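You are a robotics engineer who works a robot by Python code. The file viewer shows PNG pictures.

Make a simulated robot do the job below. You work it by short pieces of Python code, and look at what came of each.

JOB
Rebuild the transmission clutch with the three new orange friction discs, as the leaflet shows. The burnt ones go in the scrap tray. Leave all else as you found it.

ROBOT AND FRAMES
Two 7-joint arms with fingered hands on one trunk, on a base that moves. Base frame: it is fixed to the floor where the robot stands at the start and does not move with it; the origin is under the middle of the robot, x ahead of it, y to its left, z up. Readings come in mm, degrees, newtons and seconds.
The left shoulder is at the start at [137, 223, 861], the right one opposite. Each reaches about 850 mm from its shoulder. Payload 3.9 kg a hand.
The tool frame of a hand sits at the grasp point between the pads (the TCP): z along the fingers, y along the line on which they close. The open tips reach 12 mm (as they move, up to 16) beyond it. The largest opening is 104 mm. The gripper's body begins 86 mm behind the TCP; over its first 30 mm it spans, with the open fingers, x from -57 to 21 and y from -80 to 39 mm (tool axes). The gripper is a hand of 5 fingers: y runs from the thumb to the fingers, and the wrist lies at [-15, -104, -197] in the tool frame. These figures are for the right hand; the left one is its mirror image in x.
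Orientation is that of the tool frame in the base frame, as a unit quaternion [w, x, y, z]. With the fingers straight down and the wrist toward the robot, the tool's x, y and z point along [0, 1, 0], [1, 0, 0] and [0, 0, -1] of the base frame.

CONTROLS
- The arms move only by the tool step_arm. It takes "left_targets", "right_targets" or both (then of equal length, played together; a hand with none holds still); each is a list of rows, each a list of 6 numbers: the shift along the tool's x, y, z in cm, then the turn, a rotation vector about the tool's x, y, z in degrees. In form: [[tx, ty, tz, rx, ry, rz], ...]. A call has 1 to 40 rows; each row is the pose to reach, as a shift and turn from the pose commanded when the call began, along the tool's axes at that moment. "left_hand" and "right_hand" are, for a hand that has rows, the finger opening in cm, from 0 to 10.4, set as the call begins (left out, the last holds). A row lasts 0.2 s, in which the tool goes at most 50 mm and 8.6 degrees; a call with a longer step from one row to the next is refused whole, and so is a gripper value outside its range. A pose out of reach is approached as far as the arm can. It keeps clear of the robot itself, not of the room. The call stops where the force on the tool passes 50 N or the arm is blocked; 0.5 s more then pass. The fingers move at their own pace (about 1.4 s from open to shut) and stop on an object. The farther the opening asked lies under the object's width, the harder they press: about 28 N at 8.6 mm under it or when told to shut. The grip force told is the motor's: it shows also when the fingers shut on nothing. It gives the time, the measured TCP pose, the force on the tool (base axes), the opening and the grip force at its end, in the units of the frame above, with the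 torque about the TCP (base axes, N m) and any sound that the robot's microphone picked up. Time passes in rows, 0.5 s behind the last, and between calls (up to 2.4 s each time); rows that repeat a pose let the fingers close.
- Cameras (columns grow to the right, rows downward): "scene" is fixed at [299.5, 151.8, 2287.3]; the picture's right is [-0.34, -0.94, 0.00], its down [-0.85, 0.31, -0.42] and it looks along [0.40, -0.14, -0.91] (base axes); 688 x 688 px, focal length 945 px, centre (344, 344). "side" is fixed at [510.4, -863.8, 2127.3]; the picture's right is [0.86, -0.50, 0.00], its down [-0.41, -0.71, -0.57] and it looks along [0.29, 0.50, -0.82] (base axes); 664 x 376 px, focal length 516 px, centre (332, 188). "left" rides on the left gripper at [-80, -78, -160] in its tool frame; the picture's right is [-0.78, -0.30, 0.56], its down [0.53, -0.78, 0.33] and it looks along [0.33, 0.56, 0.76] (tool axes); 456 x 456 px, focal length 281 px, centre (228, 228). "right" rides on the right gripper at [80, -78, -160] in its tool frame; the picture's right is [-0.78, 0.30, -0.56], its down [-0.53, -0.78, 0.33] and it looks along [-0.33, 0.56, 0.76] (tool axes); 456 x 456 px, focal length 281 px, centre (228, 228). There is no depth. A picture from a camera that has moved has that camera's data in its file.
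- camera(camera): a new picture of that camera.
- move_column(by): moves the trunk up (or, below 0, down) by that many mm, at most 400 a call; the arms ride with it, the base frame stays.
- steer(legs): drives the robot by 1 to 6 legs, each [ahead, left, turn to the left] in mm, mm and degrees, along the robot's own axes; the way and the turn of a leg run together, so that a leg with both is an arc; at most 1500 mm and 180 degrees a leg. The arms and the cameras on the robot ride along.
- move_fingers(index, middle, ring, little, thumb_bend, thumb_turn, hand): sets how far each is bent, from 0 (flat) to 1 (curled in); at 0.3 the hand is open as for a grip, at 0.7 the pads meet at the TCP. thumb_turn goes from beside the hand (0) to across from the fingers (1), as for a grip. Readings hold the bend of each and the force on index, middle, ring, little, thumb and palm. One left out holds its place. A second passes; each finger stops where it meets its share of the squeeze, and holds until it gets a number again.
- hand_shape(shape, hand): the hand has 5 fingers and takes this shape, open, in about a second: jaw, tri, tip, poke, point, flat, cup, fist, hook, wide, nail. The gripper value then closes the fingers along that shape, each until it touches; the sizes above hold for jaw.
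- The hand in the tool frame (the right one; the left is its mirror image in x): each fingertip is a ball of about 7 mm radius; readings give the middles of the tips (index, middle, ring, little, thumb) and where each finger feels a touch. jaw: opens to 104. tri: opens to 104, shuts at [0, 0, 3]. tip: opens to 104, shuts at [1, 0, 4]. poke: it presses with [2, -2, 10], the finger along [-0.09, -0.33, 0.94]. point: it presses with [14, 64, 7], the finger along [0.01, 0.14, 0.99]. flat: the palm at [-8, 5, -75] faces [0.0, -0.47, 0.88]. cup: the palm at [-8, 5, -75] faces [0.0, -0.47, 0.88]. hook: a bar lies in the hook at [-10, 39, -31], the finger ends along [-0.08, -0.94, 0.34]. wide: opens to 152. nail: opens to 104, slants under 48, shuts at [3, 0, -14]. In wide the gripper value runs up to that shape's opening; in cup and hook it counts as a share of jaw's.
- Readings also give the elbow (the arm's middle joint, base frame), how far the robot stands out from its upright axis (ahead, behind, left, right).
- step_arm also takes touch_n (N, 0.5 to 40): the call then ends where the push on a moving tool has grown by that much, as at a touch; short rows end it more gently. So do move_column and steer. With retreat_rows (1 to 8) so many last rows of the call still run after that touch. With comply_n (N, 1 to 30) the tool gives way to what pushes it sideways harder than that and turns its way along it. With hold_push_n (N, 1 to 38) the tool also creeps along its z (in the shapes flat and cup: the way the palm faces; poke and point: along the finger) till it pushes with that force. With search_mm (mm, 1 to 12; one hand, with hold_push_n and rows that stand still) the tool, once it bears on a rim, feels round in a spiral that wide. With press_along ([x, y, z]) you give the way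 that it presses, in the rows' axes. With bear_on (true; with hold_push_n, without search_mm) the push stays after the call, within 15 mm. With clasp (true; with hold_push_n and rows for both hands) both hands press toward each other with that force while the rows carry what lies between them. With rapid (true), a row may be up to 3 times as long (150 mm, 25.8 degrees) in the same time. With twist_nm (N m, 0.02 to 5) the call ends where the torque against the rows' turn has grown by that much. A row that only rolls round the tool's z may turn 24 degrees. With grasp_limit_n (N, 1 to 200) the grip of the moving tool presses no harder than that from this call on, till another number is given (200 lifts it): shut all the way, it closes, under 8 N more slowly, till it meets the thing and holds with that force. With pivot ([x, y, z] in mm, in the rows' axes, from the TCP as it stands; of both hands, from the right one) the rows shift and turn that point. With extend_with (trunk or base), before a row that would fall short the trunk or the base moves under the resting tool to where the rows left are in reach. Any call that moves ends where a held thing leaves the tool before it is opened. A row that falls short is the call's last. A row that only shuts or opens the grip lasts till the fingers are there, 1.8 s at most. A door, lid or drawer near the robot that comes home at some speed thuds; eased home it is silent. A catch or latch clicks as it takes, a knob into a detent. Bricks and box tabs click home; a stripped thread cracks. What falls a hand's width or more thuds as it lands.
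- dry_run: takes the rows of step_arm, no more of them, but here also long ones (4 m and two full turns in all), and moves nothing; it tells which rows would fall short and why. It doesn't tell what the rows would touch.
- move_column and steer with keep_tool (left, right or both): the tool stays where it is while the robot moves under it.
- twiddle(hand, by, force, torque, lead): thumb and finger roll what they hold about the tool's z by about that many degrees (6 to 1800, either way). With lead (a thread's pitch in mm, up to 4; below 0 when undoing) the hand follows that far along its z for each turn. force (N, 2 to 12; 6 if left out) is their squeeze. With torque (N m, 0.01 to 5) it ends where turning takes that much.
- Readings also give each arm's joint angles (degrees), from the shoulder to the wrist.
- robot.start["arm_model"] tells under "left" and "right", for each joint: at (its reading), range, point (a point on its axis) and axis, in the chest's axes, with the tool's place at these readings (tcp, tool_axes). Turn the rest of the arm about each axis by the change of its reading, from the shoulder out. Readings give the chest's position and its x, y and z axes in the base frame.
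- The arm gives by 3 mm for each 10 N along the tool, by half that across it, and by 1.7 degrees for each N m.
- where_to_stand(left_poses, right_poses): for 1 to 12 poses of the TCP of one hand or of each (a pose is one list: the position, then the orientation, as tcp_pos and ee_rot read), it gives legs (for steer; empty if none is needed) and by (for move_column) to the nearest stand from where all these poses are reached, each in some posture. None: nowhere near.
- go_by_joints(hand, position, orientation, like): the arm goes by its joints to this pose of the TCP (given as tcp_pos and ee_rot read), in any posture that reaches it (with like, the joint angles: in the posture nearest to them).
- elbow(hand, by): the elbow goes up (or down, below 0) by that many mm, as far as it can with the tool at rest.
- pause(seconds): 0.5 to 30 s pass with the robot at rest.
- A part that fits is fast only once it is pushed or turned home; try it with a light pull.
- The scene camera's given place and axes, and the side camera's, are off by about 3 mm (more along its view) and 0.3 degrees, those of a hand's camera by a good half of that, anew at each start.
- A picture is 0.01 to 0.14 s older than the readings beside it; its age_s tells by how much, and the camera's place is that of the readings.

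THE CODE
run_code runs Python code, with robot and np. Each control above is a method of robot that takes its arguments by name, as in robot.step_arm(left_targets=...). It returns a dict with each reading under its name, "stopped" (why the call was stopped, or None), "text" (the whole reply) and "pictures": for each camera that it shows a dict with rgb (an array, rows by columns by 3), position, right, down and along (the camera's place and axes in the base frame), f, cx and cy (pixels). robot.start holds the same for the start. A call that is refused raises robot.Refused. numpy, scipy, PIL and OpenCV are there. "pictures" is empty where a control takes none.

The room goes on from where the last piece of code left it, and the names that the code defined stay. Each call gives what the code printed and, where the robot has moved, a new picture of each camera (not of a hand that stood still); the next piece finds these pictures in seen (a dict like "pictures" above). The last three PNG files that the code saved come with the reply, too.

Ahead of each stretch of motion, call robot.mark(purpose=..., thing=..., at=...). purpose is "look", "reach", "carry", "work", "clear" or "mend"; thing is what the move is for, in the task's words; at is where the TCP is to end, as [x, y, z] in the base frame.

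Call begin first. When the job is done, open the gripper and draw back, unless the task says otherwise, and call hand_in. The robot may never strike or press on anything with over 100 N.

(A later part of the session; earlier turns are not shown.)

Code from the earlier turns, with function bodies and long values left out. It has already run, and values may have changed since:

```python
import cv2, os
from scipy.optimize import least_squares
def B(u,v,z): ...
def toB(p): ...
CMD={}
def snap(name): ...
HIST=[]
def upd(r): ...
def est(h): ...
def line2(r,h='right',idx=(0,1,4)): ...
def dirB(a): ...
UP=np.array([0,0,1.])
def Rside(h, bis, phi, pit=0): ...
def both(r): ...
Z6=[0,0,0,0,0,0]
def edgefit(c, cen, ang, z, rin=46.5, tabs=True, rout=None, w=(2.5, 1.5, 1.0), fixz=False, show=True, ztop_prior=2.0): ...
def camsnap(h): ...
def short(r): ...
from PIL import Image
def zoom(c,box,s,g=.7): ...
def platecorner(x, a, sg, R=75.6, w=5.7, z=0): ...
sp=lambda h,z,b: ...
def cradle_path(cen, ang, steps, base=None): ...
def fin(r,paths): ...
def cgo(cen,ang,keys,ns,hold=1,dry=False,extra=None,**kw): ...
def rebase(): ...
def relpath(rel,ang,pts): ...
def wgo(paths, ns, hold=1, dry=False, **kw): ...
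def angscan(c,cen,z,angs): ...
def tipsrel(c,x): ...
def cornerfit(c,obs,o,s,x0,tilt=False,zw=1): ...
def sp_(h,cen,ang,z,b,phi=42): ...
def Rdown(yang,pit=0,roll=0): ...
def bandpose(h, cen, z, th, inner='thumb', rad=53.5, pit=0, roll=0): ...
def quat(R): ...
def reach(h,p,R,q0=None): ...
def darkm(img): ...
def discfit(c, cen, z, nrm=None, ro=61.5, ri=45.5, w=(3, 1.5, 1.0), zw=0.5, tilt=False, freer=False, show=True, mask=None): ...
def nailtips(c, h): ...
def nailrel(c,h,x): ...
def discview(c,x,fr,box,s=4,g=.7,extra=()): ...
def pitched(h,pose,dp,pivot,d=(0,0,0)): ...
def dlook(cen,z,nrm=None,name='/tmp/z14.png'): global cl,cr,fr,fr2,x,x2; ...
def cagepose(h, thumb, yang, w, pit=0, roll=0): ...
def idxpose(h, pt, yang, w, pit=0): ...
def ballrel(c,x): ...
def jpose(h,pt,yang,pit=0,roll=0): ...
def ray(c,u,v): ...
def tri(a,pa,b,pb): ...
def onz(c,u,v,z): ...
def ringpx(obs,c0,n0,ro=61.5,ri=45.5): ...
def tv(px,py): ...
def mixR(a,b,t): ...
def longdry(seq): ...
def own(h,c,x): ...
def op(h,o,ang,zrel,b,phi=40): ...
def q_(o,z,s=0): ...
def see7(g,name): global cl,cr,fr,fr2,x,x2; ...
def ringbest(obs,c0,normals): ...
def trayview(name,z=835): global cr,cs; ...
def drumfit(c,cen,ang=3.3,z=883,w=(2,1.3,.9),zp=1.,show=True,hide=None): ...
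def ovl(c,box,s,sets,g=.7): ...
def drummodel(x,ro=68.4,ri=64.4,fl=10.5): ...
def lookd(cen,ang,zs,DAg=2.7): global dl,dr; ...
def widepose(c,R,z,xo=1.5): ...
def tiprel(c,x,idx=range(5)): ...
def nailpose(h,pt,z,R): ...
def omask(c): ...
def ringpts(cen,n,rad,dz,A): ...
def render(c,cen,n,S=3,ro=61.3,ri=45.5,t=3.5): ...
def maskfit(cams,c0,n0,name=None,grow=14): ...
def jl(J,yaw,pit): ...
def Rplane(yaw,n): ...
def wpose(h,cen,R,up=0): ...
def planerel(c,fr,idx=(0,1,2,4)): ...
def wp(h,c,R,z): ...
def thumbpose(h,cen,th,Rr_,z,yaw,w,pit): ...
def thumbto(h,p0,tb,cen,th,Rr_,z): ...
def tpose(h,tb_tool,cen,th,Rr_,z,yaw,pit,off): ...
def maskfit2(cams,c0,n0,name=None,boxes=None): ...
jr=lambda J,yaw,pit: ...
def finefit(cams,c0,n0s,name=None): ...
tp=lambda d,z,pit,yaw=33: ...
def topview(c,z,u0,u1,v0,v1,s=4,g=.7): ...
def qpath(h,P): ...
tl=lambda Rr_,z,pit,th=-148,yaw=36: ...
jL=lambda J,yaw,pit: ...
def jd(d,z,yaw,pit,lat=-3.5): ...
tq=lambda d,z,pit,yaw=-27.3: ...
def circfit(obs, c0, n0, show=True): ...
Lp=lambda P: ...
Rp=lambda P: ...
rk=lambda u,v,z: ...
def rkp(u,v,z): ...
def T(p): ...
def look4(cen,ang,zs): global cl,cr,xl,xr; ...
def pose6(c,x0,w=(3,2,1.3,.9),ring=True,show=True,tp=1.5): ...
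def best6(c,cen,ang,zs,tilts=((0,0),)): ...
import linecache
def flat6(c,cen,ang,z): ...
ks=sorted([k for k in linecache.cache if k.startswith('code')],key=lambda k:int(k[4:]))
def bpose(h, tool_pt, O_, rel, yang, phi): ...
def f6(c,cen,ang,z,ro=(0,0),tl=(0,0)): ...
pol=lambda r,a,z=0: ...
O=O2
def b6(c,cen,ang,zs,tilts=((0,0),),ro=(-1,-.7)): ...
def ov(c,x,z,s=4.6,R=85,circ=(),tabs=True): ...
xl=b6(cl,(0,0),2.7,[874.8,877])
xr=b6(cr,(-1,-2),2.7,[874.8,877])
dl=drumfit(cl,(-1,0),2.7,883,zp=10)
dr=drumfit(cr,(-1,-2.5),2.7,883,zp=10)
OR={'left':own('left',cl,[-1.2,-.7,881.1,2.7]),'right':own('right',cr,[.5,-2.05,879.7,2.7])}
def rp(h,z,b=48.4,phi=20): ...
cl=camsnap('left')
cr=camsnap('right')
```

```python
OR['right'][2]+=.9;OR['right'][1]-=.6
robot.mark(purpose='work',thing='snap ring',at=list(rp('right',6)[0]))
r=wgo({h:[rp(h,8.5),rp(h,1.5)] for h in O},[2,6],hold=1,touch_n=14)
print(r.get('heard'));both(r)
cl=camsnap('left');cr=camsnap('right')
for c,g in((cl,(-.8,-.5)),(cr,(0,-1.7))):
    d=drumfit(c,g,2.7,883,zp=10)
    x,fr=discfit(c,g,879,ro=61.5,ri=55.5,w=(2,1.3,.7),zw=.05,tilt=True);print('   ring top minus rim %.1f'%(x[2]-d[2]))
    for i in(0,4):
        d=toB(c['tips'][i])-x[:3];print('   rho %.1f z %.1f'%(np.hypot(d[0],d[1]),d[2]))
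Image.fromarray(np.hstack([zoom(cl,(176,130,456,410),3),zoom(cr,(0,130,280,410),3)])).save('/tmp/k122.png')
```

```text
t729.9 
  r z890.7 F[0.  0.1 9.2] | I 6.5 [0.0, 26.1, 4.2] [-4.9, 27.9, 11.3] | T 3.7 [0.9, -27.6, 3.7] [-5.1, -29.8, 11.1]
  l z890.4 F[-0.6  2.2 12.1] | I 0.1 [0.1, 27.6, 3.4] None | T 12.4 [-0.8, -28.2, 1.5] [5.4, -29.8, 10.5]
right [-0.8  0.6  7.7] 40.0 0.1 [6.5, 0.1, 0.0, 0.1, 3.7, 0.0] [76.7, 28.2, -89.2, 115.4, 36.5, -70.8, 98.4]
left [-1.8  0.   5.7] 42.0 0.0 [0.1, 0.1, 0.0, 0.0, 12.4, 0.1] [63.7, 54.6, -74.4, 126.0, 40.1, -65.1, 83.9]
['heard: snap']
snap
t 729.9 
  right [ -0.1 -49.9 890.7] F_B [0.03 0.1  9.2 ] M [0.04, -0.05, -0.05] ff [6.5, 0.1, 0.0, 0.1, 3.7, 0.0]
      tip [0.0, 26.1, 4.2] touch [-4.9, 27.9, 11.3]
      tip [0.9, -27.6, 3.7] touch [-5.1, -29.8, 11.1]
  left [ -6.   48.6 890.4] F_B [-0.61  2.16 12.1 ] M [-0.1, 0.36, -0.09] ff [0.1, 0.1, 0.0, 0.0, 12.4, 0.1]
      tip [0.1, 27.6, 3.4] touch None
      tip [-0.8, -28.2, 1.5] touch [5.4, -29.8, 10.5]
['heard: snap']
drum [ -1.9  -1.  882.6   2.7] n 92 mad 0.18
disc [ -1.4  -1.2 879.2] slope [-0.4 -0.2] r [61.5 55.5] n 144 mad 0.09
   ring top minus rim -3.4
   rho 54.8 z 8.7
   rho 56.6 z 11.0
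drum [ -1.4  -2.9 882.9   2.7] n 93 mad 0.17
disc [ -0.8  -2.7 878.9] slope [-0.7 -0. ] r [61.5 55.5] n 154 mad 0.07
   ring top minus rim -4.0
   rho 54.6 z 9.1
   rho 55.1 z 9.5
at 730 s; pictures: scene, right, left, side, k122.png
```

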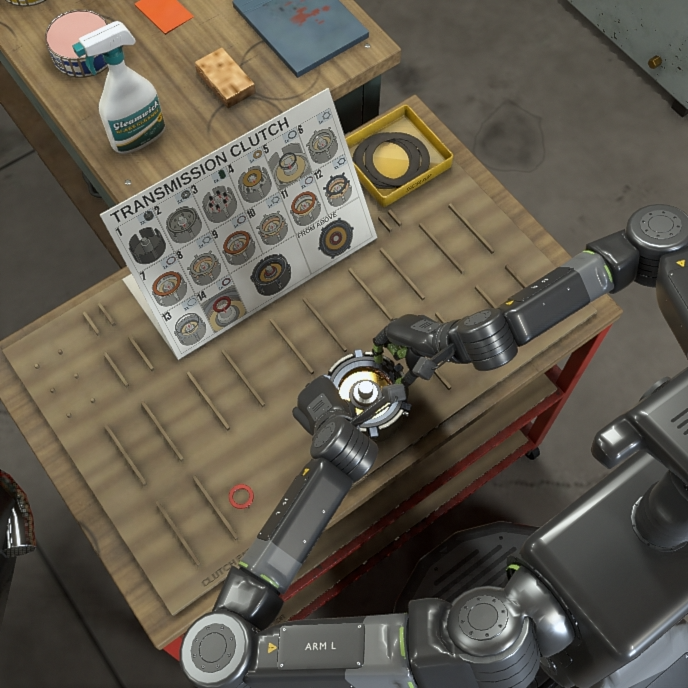

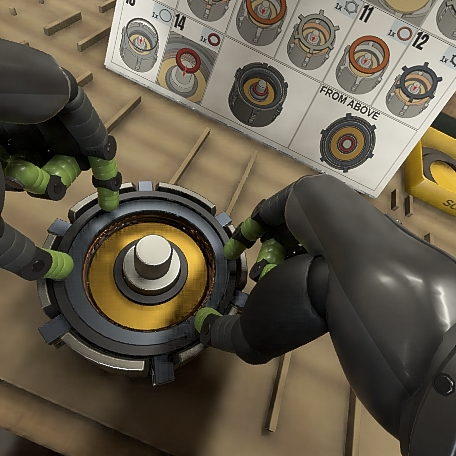

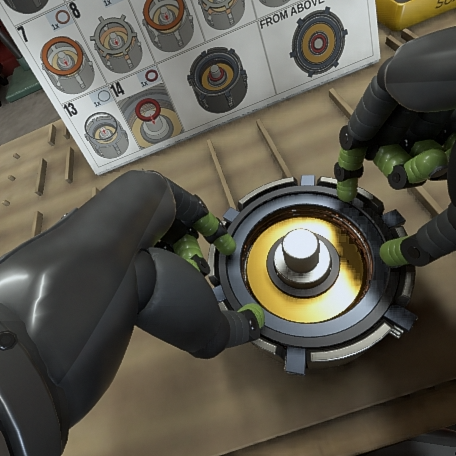

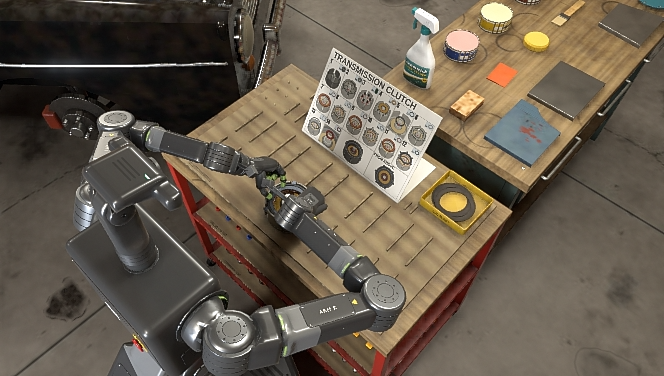

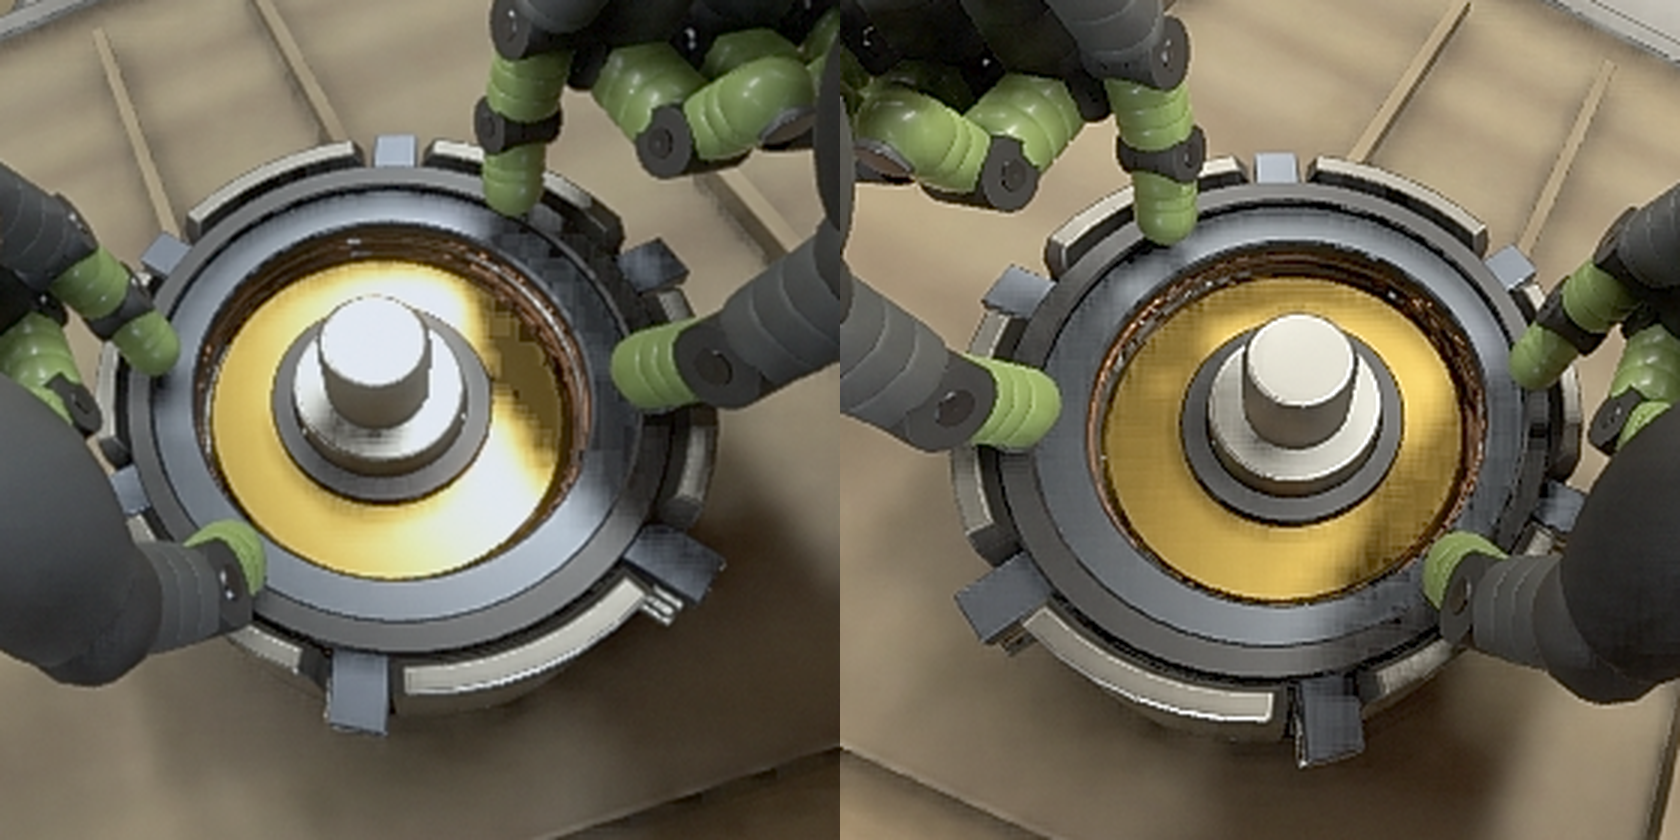

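```python
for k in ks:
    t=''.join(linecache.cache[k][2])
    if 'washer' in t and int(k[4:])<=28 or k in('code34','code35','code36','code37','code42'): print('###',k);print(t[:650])
for r_ in HIST:
    if r_['clock']<50 and 'left_tcp_pos' in r_ and 'left_fingertips' in r_: print(r_['clock'],r_.get('left_shape'),toB(r_['left_tcp_pos']).round(0),r_['left_fingertips'][0],r_['left_fingertips'][4],r_['left_finger forces'][0],r_['left_finger forces'][4],(r_.get('stopped') or '')[:40])
```

```text
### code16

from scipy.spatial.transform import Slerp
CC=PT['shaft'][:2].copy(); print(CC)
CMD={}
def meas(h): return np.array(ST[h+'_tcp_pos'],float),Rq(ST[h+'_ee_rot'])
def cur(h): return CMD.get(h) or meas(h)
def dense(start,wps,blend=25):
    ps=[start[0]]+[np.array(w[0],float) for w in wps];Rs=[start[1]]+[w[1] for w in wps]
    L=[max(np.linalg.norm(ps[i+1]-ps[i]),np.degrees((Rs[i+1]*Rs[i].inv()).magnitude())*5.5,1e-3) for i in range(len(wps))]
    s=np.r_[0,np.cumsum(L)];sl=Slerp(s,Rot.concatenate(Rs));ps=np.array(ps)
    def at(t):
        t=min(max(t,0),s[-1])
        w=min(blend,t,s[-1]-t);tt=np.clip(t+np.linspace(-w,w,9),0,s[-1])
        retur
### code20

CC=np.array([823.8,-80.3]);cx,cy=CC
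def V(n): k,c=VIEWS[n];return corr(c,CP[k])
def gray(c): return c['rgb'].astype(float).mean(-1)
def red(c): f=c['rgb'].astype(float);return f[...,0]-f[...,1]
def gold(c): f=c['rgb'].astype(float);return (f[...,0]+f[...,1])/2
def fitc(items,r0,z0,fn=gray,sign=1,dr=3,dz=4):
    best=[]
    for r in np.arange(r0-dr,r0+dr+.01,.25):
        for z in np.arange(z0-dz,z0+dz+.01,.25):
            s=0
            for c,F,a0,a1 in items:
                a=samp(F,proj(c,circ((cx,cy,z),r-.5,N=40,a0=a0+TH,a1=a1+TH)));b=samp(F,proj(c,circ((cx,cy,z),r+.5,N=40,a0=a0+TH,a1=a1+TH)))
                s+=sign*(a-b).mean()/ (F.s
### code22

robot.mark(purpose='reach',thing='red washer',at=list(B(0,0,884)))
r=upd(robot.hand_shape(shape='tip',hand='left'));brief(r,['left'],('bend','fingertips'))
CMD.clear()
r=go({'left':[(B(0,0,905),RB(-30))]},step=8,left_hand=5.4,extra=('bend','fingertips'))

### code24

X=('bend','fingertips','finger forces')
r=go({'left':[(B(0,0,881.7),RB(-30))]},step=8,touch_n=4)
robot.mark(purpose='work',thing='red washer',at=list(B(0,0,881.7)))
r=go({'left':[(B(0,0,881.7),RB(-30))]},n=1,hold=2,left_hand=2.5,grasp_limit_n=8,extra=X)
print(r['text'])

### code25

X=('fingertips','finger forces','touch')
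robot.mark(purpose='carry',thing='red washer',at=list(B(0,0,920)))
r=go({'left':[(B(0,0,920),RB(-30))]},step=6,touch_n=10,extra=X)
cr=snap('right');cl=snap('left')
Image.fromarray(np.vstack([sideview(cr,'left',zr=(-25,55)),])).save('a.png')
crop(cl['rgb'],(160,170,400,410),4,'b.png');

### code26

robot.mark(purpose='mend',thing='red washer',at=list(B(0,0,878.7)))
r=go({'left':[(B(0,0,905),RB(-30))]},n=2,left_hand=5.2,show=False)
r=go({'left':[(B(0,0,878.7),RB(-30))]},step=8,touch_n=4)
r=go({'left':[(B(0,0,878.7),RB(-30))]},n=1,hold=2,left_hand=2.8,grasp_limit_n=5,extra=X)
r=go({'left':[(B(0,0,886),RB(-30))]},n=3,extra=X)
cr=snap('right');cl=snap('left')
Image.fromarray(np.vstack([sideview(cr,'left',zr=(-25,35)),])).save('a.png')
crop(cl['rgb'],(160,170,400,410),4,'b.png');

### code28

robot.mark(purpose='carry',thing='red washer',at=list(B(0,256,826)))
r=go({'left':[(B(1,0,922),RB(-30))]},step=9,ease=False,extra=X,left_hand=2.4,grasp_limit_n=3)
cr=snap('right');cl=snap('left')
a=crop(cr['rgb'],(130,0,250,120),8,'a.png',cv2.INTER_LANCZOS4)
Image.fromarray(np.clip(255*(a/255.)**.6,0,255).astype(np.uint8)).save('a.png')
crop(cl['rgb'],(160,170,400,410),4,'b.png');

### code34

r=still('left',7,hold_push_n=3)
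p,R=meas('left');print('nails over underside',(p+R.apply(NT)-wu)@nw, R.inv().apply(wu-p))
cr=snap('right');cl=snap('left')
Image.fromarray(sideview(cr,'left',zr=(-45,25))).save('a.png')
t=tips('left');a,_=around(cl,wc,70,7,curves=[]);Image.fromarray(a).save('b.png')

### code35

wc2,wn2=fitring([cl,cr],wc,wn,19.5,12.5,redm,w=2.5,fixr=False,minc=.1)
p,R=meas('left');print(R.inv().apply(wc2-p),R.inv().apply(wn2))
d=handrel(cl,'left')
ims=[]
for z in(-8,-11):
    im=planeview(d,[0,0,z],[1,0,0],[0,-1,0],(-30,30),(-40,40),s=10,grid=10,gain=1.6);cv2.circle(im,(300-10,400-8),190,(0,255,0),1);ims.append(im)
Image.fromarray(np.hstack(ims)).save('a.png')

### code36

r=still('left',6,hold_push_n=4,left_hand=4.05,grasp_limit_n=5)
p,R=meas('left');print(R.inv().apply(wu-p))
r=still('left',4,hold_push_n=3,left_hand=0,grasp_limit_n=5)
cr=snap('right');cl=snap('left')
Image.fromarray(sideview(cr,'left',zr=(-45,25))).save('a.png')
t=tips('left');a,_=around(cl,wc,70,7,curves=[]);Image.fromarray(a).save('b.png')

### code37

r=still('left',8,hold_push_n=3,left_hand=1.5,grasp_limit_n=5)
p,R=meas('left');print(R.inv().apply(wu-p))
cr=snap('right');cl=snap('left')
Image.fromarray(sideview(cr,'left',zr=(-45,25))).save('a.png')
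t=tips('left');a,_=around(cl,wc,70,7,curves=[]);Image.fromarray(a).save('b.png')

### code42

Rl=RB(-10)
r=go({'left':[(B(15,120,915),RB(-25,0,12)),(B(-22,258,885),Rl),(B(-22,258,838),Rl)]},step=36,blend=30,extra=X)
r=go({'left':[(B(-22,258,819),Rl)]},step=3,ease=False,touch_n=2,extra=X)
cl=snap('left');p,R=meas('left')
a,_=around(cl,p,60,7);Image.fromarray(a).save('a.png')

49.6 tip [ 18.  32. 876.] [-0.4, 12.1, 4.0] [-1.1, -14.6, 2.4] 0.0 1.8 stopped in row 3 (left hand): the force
at 730 s; pictures: none, as the robot has not moved
```

```python
print(HIST[0].get('clock'),len(HIST))
for r_ in HIST[:14]:
    if 'left_tcp_pos' in r_ and 'left_fingertips' in r_: print(r_['clock'],r_.get('left_shape'),toB(r_['left_tcp_pos']).round(0),r_['left_fingertips'][0],r_['left_fingertips'][4],r_['left_finger forces'][0],r_['left_finger forces'][4],(r_.get('stopped') or '')[:40])
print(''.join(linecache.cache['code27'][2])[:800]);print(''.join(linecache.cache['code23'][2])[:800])
# nail-shape data of the left hand: tips and touches
seen_=set()
for r_ in HIST:
    for h in('left','right'):
        if r_.get(h+'_shape')=='nail' and h+'_fingertips' in r_:
            f=r_[h+'_fingertips'];t=r_.get(h+'_touch') or [None]*5
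            k=(h,round(f[0][1]/3),round(f[4][1]/3),t[0] is None,t[4] is None)
            if k not in seen_ and f[0][1]>14: seen_.add(k);print(r_['clock'],h,r_[h+'_grip_width'],f[0],f[4],t[0],t[4])
cs=snap('scene');im,_=topview(cs,816.5,-70,60,190,320,s=6);Image.fromarray(im).save('/tmp/k123.png')
```

```text
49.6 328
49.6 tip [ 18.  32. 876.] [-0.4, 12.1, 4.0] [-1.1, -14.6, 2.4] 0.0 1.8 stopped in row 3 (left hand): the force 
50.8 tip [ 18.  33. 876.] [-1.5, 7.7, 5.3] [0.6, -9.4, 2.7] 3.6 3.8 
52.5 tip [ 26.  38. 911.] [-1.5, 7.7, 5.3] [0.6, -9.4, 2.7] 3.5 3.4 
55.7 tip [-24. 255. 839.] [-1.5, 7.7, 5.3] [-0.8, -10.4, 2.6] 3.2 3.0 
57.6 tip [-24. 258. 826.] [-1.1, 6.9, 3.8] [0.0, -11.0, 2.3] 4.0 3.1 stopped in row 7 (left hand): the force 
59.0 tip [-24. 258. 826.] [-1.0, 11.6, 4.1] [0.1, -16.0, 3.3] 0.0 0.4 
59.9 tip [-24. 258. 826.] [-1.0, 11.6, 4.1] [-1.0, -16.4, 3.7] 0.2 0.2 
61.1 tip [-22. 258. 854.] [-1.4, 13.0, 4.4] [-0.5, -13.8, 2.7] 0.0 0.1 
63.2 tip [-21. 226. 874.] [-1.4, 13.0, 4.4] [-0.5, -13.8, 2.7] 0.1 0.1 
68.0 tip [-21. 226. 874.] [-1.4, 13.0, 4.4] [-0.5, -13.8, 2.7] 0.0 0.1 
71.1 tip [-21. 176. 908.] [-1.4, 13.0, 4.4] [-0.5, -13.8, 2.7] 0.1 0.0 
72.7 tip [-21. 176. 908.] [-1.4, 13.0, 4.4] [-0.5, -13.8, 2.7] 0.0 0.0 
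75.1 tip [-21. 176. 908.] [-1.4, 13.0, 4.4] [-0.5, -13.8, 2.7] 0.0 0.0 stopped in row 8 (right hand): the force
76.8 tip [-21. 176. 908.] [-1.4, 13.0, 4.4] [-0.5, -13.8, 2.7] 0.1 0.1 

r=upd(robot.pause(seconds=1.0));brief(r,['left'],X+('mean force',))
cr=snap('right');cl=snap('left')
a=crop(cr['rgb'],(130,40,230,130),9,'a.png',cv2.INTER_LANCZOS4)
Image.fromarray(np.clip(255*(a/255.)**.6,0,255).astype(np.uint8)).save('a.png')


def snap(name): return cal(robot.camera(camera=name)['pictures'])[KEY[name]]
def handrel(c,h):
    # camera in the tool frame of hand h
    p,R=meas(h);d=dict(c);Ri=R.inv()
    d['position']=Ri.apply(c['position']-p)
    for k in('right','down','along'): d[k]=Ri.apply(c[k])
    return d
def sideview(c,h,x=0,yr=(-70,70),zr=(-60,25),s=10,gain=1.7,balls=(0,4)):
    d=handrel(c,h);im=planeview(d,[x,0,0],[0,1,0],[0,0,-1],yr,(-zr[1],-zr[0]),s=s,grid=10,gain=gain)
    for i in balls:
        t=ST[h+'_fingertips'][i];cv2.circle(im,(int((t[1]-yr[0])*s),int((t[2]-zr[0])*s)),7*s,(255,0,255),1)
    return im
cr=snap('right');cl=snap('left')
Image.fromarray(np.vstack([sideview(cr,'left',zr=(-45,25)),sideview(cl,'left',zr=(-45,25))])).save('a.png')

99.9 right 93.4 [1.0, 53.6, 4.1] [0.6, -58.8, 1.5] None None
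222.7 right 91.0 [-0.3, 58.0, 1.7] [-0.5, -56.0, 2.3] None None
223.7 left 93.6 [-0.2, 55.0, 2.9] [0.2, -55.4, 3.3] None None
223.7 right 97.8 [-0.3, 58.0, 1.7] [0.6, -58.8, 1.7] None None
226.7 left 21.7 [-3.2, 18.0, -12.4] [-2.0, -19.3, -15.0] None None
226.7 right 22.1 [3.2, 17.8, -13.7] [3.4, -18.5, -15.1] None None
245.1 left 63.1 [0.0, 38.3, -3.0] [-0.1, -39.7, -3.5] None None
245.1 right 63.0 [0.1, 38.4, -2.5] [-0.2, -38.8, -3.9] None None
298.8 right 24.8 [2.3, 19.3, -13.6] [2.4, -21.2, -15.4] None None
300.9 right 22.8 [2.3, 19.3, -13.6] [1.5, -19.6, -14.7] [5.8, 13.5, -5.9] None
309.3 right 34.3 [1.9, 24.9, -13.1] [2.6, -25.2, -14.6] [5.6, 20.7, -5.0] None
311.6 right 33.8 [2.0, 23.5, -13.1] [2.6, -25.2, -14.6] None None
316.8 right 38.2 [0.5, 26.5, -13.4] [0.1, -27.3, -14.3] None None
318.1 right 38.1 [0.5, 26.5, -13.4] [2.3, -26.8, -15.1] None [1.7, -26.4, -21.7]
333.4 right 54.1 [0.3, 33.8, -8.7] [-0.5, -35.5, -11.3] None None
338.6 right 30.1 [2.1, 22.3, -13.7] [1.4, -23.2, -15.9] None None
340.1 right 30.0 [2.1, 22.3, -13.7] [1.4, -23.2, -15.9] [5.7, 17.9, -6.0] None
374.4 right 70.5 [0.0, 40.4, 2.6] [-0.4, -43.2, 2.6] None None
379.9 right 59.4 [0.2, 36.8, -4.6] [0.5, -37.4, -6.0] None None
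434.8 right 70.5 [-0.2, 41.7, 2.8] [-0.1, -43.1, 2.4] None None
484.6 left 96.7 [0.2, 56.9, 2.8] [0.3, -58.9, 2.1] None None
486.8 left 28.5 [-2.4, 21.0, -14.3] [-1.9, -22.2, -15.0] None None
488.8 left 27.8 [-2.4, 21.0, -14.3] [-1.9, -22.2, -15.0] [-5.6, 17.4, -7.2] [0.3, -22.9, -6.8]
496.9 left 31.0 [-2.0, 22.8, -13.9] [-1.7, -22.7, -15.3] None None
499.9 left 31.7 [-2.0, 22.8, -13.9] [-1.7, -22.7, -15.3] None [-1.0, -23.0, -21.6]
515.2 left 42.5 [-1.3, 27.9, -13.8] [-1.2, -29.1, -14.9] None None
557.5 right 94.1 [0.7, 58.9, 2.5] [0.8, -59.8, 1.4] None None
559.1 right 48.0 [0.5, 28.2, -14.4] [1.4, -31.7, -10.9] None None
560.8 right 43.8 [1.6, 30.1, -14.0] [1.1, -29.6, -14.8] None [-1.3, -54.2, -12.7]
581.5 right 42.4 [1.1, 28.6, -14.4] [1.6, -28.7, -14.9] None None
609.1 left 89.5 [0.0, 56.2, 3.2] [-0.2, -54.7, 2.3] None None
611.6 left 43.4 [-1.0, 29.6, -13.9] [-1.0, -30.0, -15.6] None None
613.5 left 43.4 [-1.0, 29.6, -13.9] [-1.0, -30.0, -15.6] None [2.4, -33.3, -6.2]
at 730 s; pictures: k123.png
```

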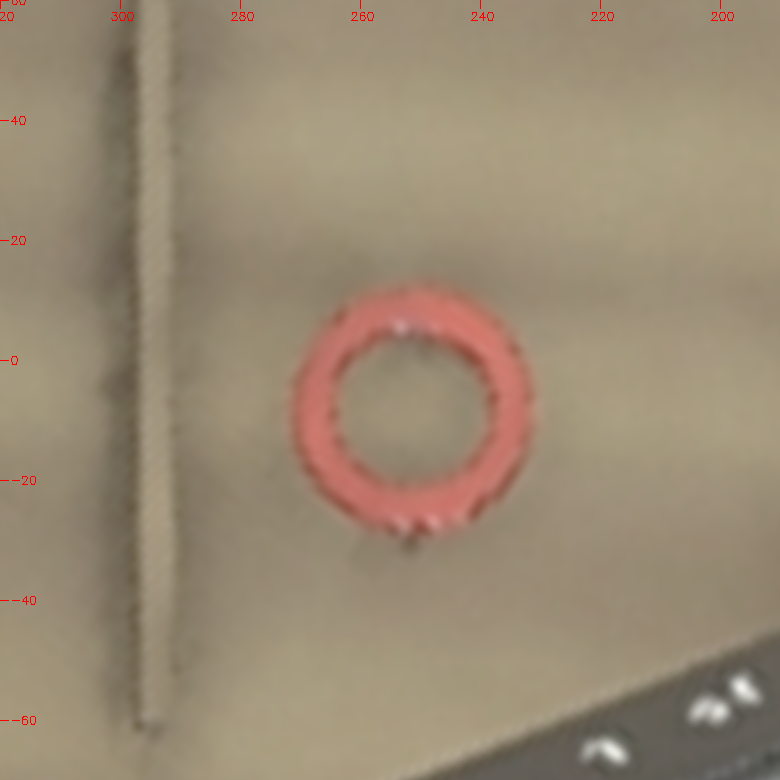

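```python
print(toB(CMD['right'][0]),toB(CMD['left'][0]))
def side(h,pt,yang,phi=0): return (B(*pt),Rside(h,yang+(90 if h=='left' else -90),phi))
W={'right':[(CMD['right'][0]+12*UP,CMD['right'][1]),side('right',(18,-52,912),-8,14),side('right',(44,-36,920),-24,3)],
   'left':[(CMD['left'][0]+12*UP,CMD['left'][1]),side('left',(-6,85,915),-3,15),side('left',(-9,190,905),-12,4)]}
robot.mark(purpose='reach',thing='snap ring',at=list(W['right'][-1][0]))
r=wgo(W,[2,2,4],hold=0)
for h in O: r=upd(robot.hand_shape(shape='nail',hand=h))
DCr=np.array([OR['right'][0],OR['right'][1]+.6]);print(DCr)
Rn=Rside('right',-27.3-90,0);pn=B(*(DCr+pol(58.5,332.7)[:2]),0)-Rn.apply([3.3,0,0])
W={'right':[(pn+900*UP,Rn),(pn+884*UP,Rn)],'left':[side('left',(-9,235,880),-15),side('left',(-9,251,850),-15)]}
r=wgo(W,[4,2],hold=0,right_hand=1.3,left_hand=4.7)
print(r['right_fingertips'][0],r['right_fingertips'][4],r['left_fingertips'][0],r['left_fingertips'][4])
cl=camsnap('left');cr=camsnap('right')
Image.fromarray(np.hstack([zoom(cl,(176,170,376,370),4),zoom(cr,(60,170,260,370),4)])).save('/tmp/k124.png')
```

```text
[  1.53354195 -51.15275838 883.49683436] [ -4.06780699  48.13180849 885.41987523]
t732.0 
  r z921.2 F[-0.1 -0.3  0. ] | I 0.1 [0.1, 27.2, 4.2] None | T 0.0 [0.1, -28.3, 3.1] None
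  l z906.0 F[-0.2  0.3  0.1] | I 0.1 [0.1, 27.6, 3.4] None | T 0.0 [0.2, -27.9, 2.9] None
right [-0.6  1.9  1.2] 38.2 0.0 [0.1, 0.1, 0.1, 0.0, 0.0, 0.0] [84.7, 6.3, -88.1, 94.2, 46.0, -102.0, 108.7]
left [-0.6  0.6  0.8] 39.0 0.1 [0.1, 0.0, 0.1, 0.0, 0.0, 0.1] [68.0, 73.9, -73.4, 123.8, 57.8, -56.6, 44.9]
[-0.80280001 -1.01074682]
t735.6 
  r z883.7 F[-0.9 -0.2  0.5] | I 0.0 [3.7, 9.7, -15.8] None | T 0.0 [1.8, -15.9, -15.6] None
  l z850.9 F[ 0.5 -0.4  0.3] | I 0.0 [-0.6, 30.0, -14.0] None | T 0.0 [-0.6, -31.0, -13.7] None
right [-0.5  1.5  0.3] 15.2 8.8 [0.0, 0.1, 0.0, 0.1, 0.0, 0.0] [81.8, 2.3, -90.5, 86.7, 44.4, -102.1, 109.1]
left [-0.1 -0.9  0.4] 44.2 0.0 [0.0, 0.1, 0.0, 0.0, 0.0, 0.0] [61.5, 78.3, -76.4, 117.1, 56.0, -45.1, 34.2]
[3.7, 9.7, -15.8] [1.8, -15.9, -15.6] [-0.6, 30.0, -14.0] [-0.6, -31.0, -13.7]
at 736 s; pictures: scene, right, left, side, k124.png
```

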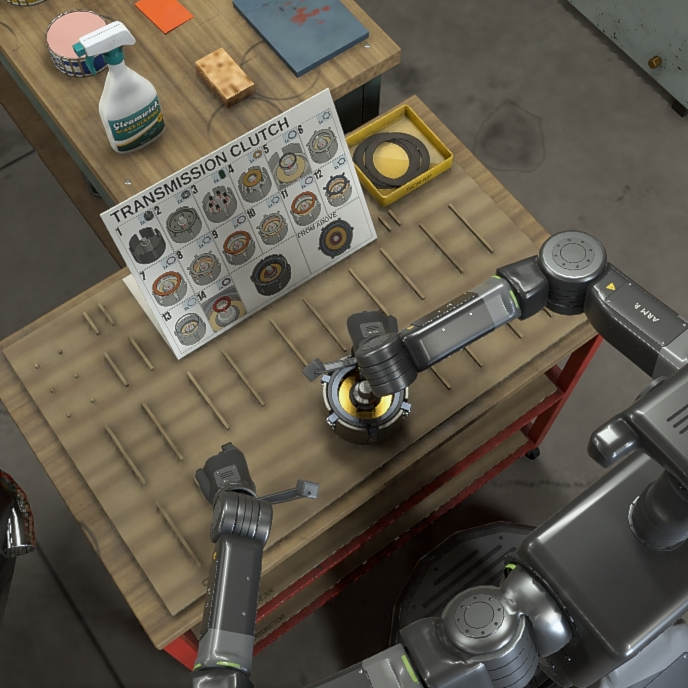

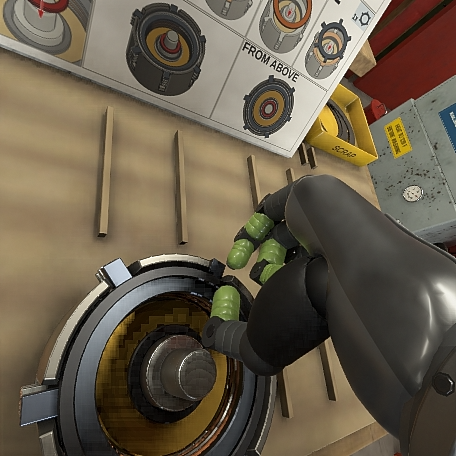

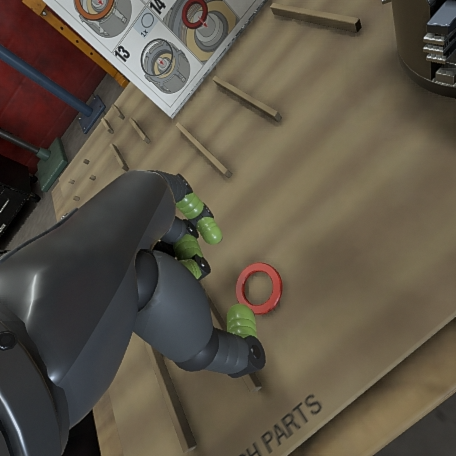

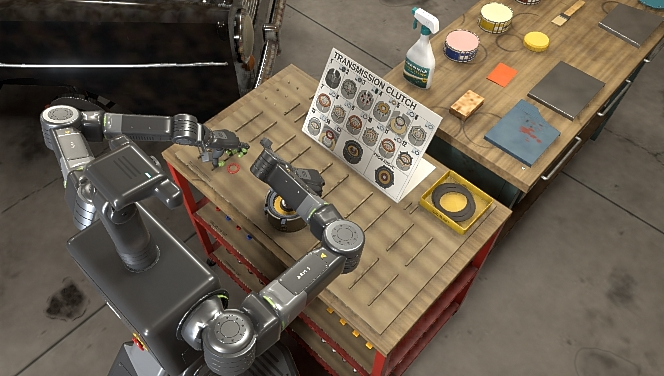

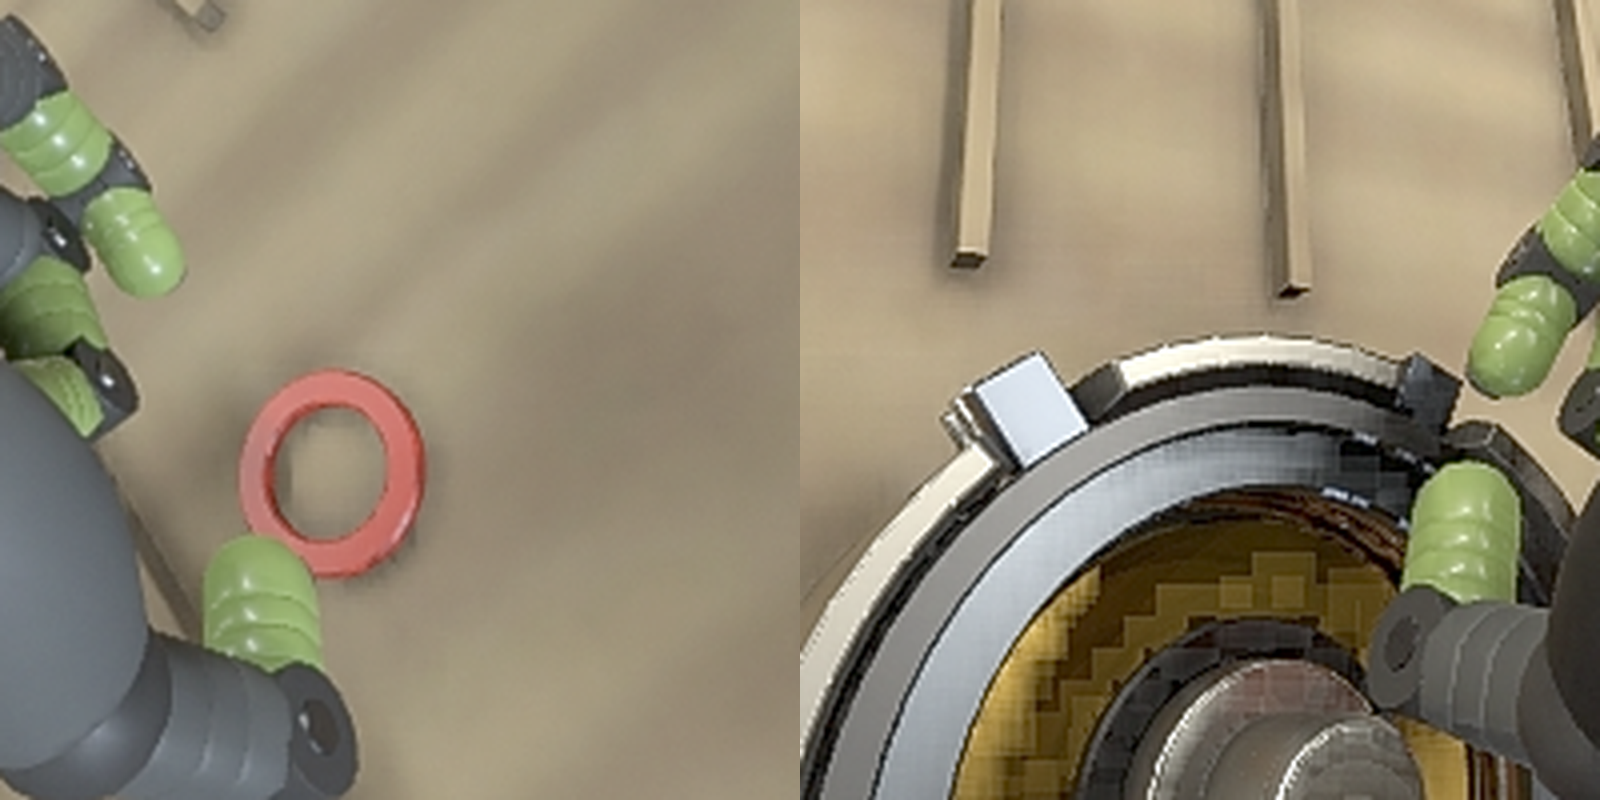

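```python
x,fr=discfit(cr,(-.5,-2),879,ro=61.5,ri=55.5,w=(2,1.3,.7),zw=.3,tilt=False);xring=x
d=drumfit(cr,x[:2],2.7,883,zp=1)
for i in(0,4):
    q_=toB(cr['tips'][i])-x[:3];print('   r %.1f lat %.1f z %.1f'%(q_@pol(1,332.7),q_@pol(1,62.7),q_[2]))
q_=toB(cr['tcp'])-x[:3];print('tcp r %.1f lat %.1f z %.1f'%(q_@pol(1,332.7),q_@pol(1,62.7),q_[2]))
cs=snap('scene');cd=snap('side')
def redfit(c,zs,cen=(-9,252)):
    out=[]
    for z in zs:
        im,f=topview(c,z,cen[0]-35,cen[0]+35,cen[1]-35,cen[1]+35,s=8,g=1);a=im.astype(float);m=(a[...,0]-a[...,1])/(a.sum(2)+30)
        m[:24]=0;m[:,:40]=0;mk=(m>(np.percentile(m,95)+np.median(m))/2).astype(np.uint8)
        cn,_=cv2.findContours(mk,cv2.RETR_CCOMP,cv2.CHAIN_APPROX_NONE);cn=sorted(cn,key=len)[::-1][:2];row=[]
        for k in cn:
            P=np.c_[cen[0]+35-k[:,0,1]/8,cen[1]+35-k[:,0,0]/8]
            s=least_squares(lambda y:np.linalg.norm(P-y[:2],axis=1)-y[2],[*P.mean(0),16],loss='cauchy',f_scale=.2);row+=list(s.x.round(1))
        print(z,row)
for c in(cl,cs,cd): redfit(c,(815,820,826));print()
Image.fromarray(np.hstack([topview(cl,820,-44,26,217,287,s=10,g=.6)[0],topview(cs,820,-44,26,217,287,s=10,g=.6)[0]])).save('/tmp/k125.png')
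```

```text
disc [ -1.7  -1.9 879.6] slope [-0.  0.] r [61.5 55.5] n 95 mad 0.07
drum [ -1.6  -1.1 883.2   2.9] n 63 mad 0.19
   r 68.3 lat 2.7 z 21.3
   r 42.7 lat 0.9 z 21.1
tcp r 58.5 lat -1.0 z 5.5
815 [np.float64(-8.9), np.float64(250.6), np.float64(20.5), np.float64(-9.0), np.float64(250.6), np.float64(12.6)]
820 [np.float64(-11.3), np.float64(249.1), np.float64(20.0), np.float64(-11.4), np.float64(249.0), np.float64(12.2)]
826 [np.float64(-14.3), np.float64(247.3), np.float64(19.4), np.float64(-14.4), np.float64(247.3), np.float64(11.8)]

815 [np.float64(-40.2), np.float64(45.2), np.float64(185.3), np.float64(-1873.6), np.float64(34118.8), np.float64(33890.1)]
820 [np.float64(-6.4), np.float64(201.5), np.float64(30.8), np.float64(12461.8), np.float64(-10816.8), np.float64(16679.9)]
826 [np.float64(-8.0), np.float64(199.8), np.float64(32.2), np.float64(1.3), np.float64(251.2), np.float64(3.0)]

815 [np.float64(-9.7), np.float64(253.8), np.float64(21.6), np.float64(-9.3), np.float64(254.6), np.float64(11.3)]
820 [np.float64(-11.6), np.float64(250.3), np.float64(21.5), np.float64(-11.2), np.float64(251.1), np.float64(11.3)]
826 [np.float64(-14.0), np.float64(246.2), np.float64(21.4), np.float64(-13.6), np.float64(246.9), np.float64(11.2)]
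at 736 s; pictures: k125.png
```

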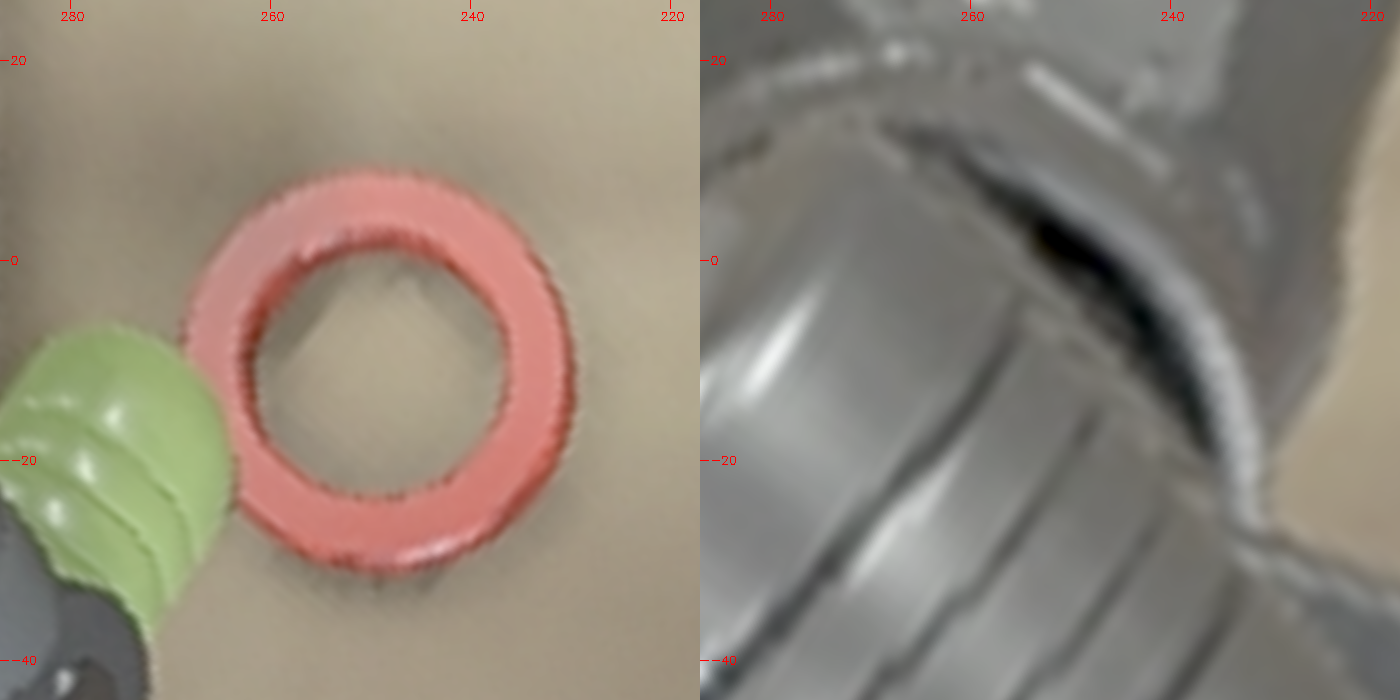

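```python
OW=own('left',cl,[-8.9,250.6,813,0]);print(OW)
Rw=Rside('left',-15+90,0);pw=B(*(OW[:3]+pol(17.5,-15)))-Rw.apply([-2.8,0,-6.7])
pr=CMD['right'][0]+1.5*dirB(332.7)-1.8*dirB(62.7)
W={'right':[(pr-6*UP,Rn),(pr-16.3*UP,Rn)],'left':[(pw+20*UP,Rw),(pw+5*UP,Rw)]}
robot.mark(purpose='reach',thing='snap ring',at=list(W['right'][-1][0]))
r=wgo(W,[2,3],hold=0,left_hand=1.7)
print(r['right_fingertips'][0],r['right_fingertips'][4],r['left_fingertips'][0],r['left_fingertips'][4])
cl=camsnap('left');cr=camsnap('right')
x,fr=discfit(cr,(-1.5,-1.9),879.4,ro=61.5,ri=55.5,w=(2,1.3,.7),zw=.3,tilt=False)
for i in(0,4):
    q_=toB(cr['tips'][i])-x[:3];print('   r %.1f lat %.1f z %.1f'%(q_@pol(1,332.7),q_@pol(1,62.7),q_[2]))
Image.fromarray(np.hstack([zoom(cl,(176,190,316,330),6),zoom(cr,(150,190,290,330),6,.5)])).save('/tmp/k126.png')
```

```text
[ -9.27055323 253.4714553  812.57058454   0.        ]
t737.2 
  r z868.8 F[-0.  -0.1  0.7] | I 0.0 [3.7, 14.7, -13.8] None | T 0.0 [3.1, -14.1, -15.4] None
  l z810.4 F[0.3 0.  0.2] | I 0.1 [-3.0, 14.2, -13.6] None | T 0.0 [-3.0, -15.6, -14.3] None
right [0.6 0.3 1. ] 13.8 0.1 [0.0, 0.0, 0.0, 0.0, 0.0, 0.0] [81.1, 2.7, -92.3, 86.3, 43.9, -100.3, 110.0]
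left [0.  1.  0.1] 16.5 0.0 [0.1, 0.0, 0.0, 0.1, 0.0, 0.0] [61.3, 74.1, -81.2, 110.6, 52.4, -40.3, 35.1]
[3.7, 14.7, -13.8] [3.1, -14.1, -15.4] [-3.0, 14.2, -13.6] [-3.0, -15.6, -14.3]
disc [ -2.1  -3.1 879.4] slope [-0. -0.] r [61.5 55.5] n 90 mad 0.06
   r 75.2 lat 0.4 z 3.4
   r 46.4 lat -0.1 z 5.0
at 737 s; pictures: scene, right, left, side, k126.png
```

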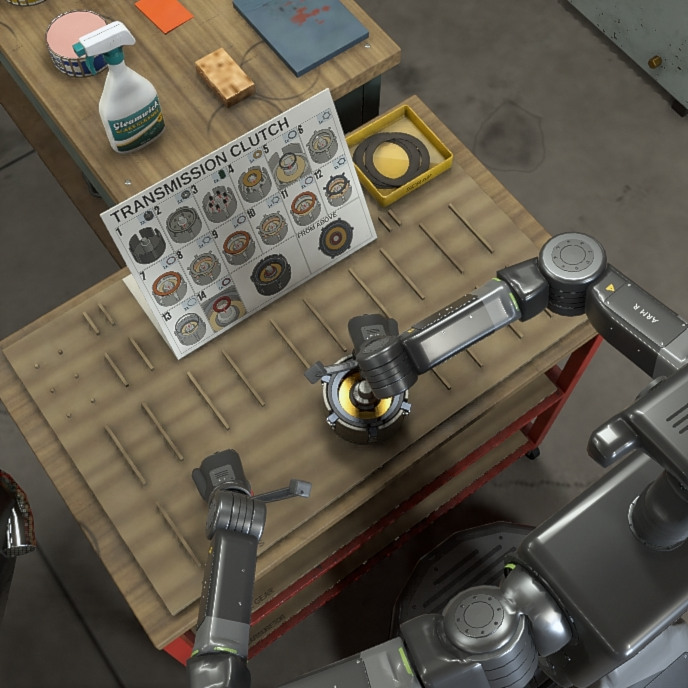

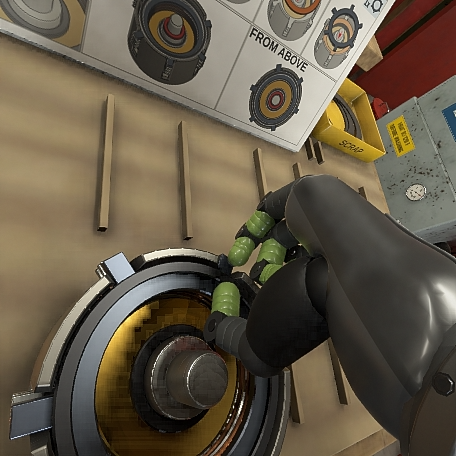

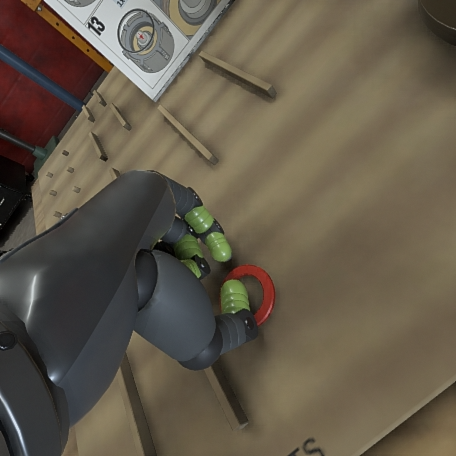

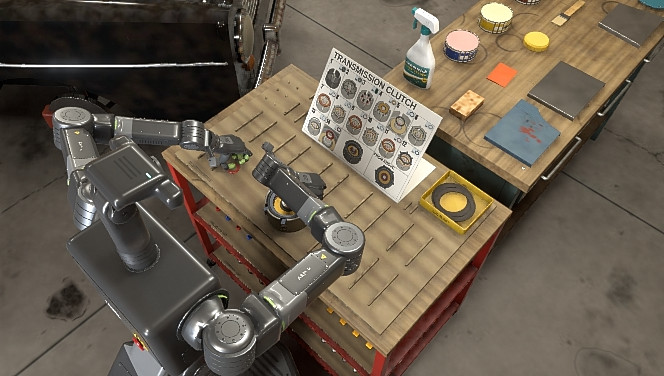

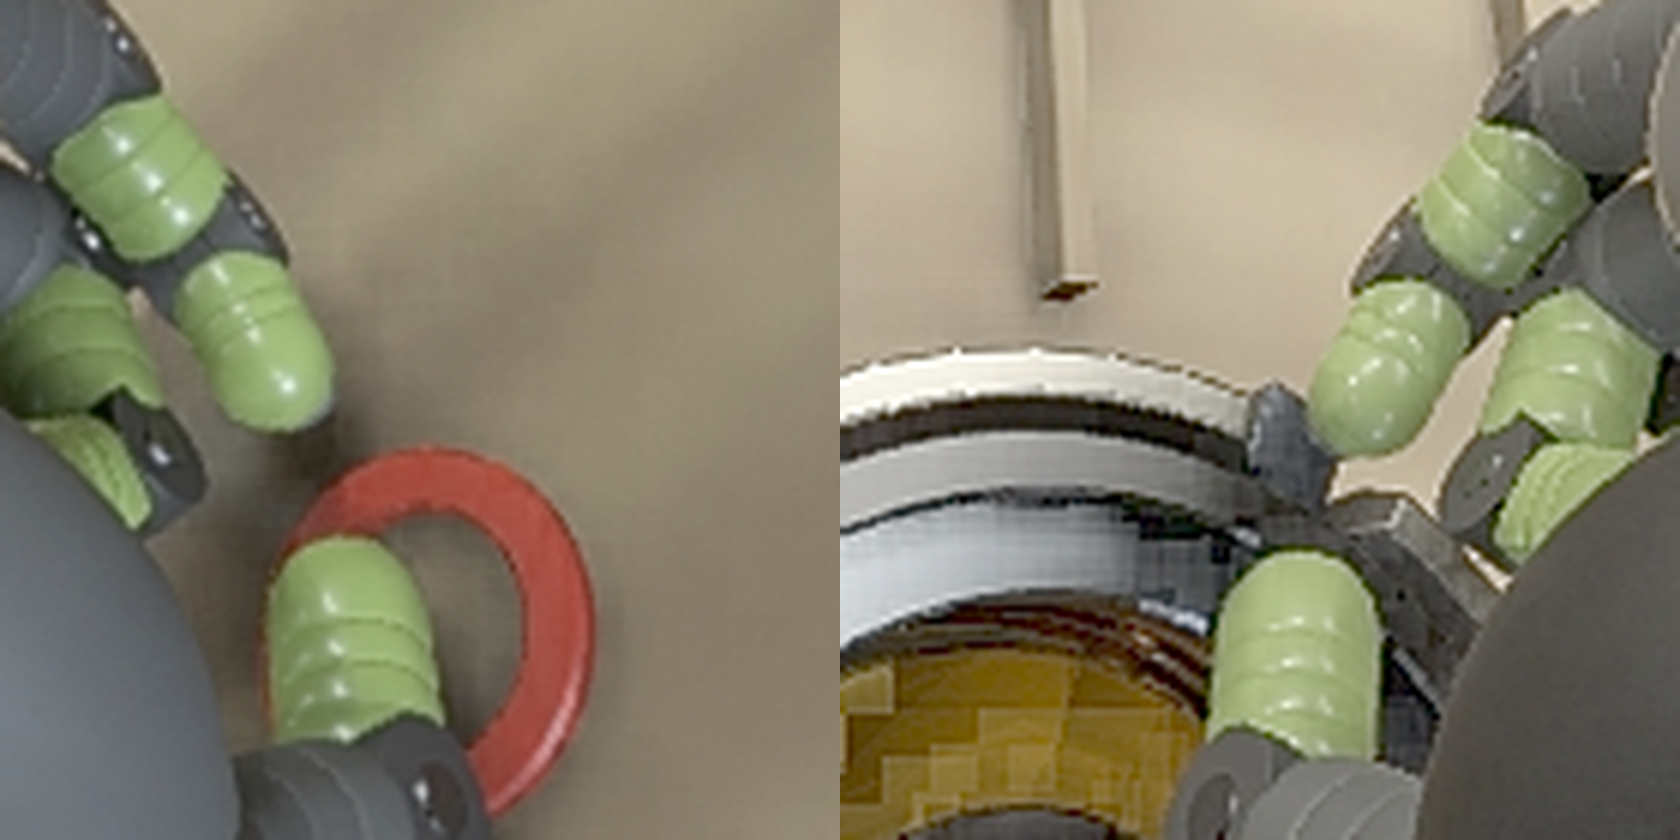

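```python
robot.mark(purpose='work',thing='snap ring',at=list(CMD['right'][0]+2*UP))
r=upd(robot.step_arm(right_targets=[Z6]*7,right_hand=0,grasp_limit_n=6,hold_push_n=2));line2(r,'right');print(r['right_contact_force'],r['right_grip_width'],r.get('heard'))
CMD['right']=(est('right')[0],Rn)
```

```text
t 740.0 [ 51.  -32.2 868.9] F [-0.44, -1.19, 2.54] M [-0.01, 0.05, -0.05] w 1.2 g 5.9 
      0 5.5 tip [5.5, 4.6, -13.9] touch [6.8, -0.3, -7.8]
      1 0.0 tip [-7.9, -2.3, -59.5] touch None
      4 5.3 tip [2.7, -11.8, -15.4] touch [-1.1, -6.7, -6.7]
[-1.1, -1.0, 2.9] 1.2 None
at 740 s; pictures: scene, right, side
```

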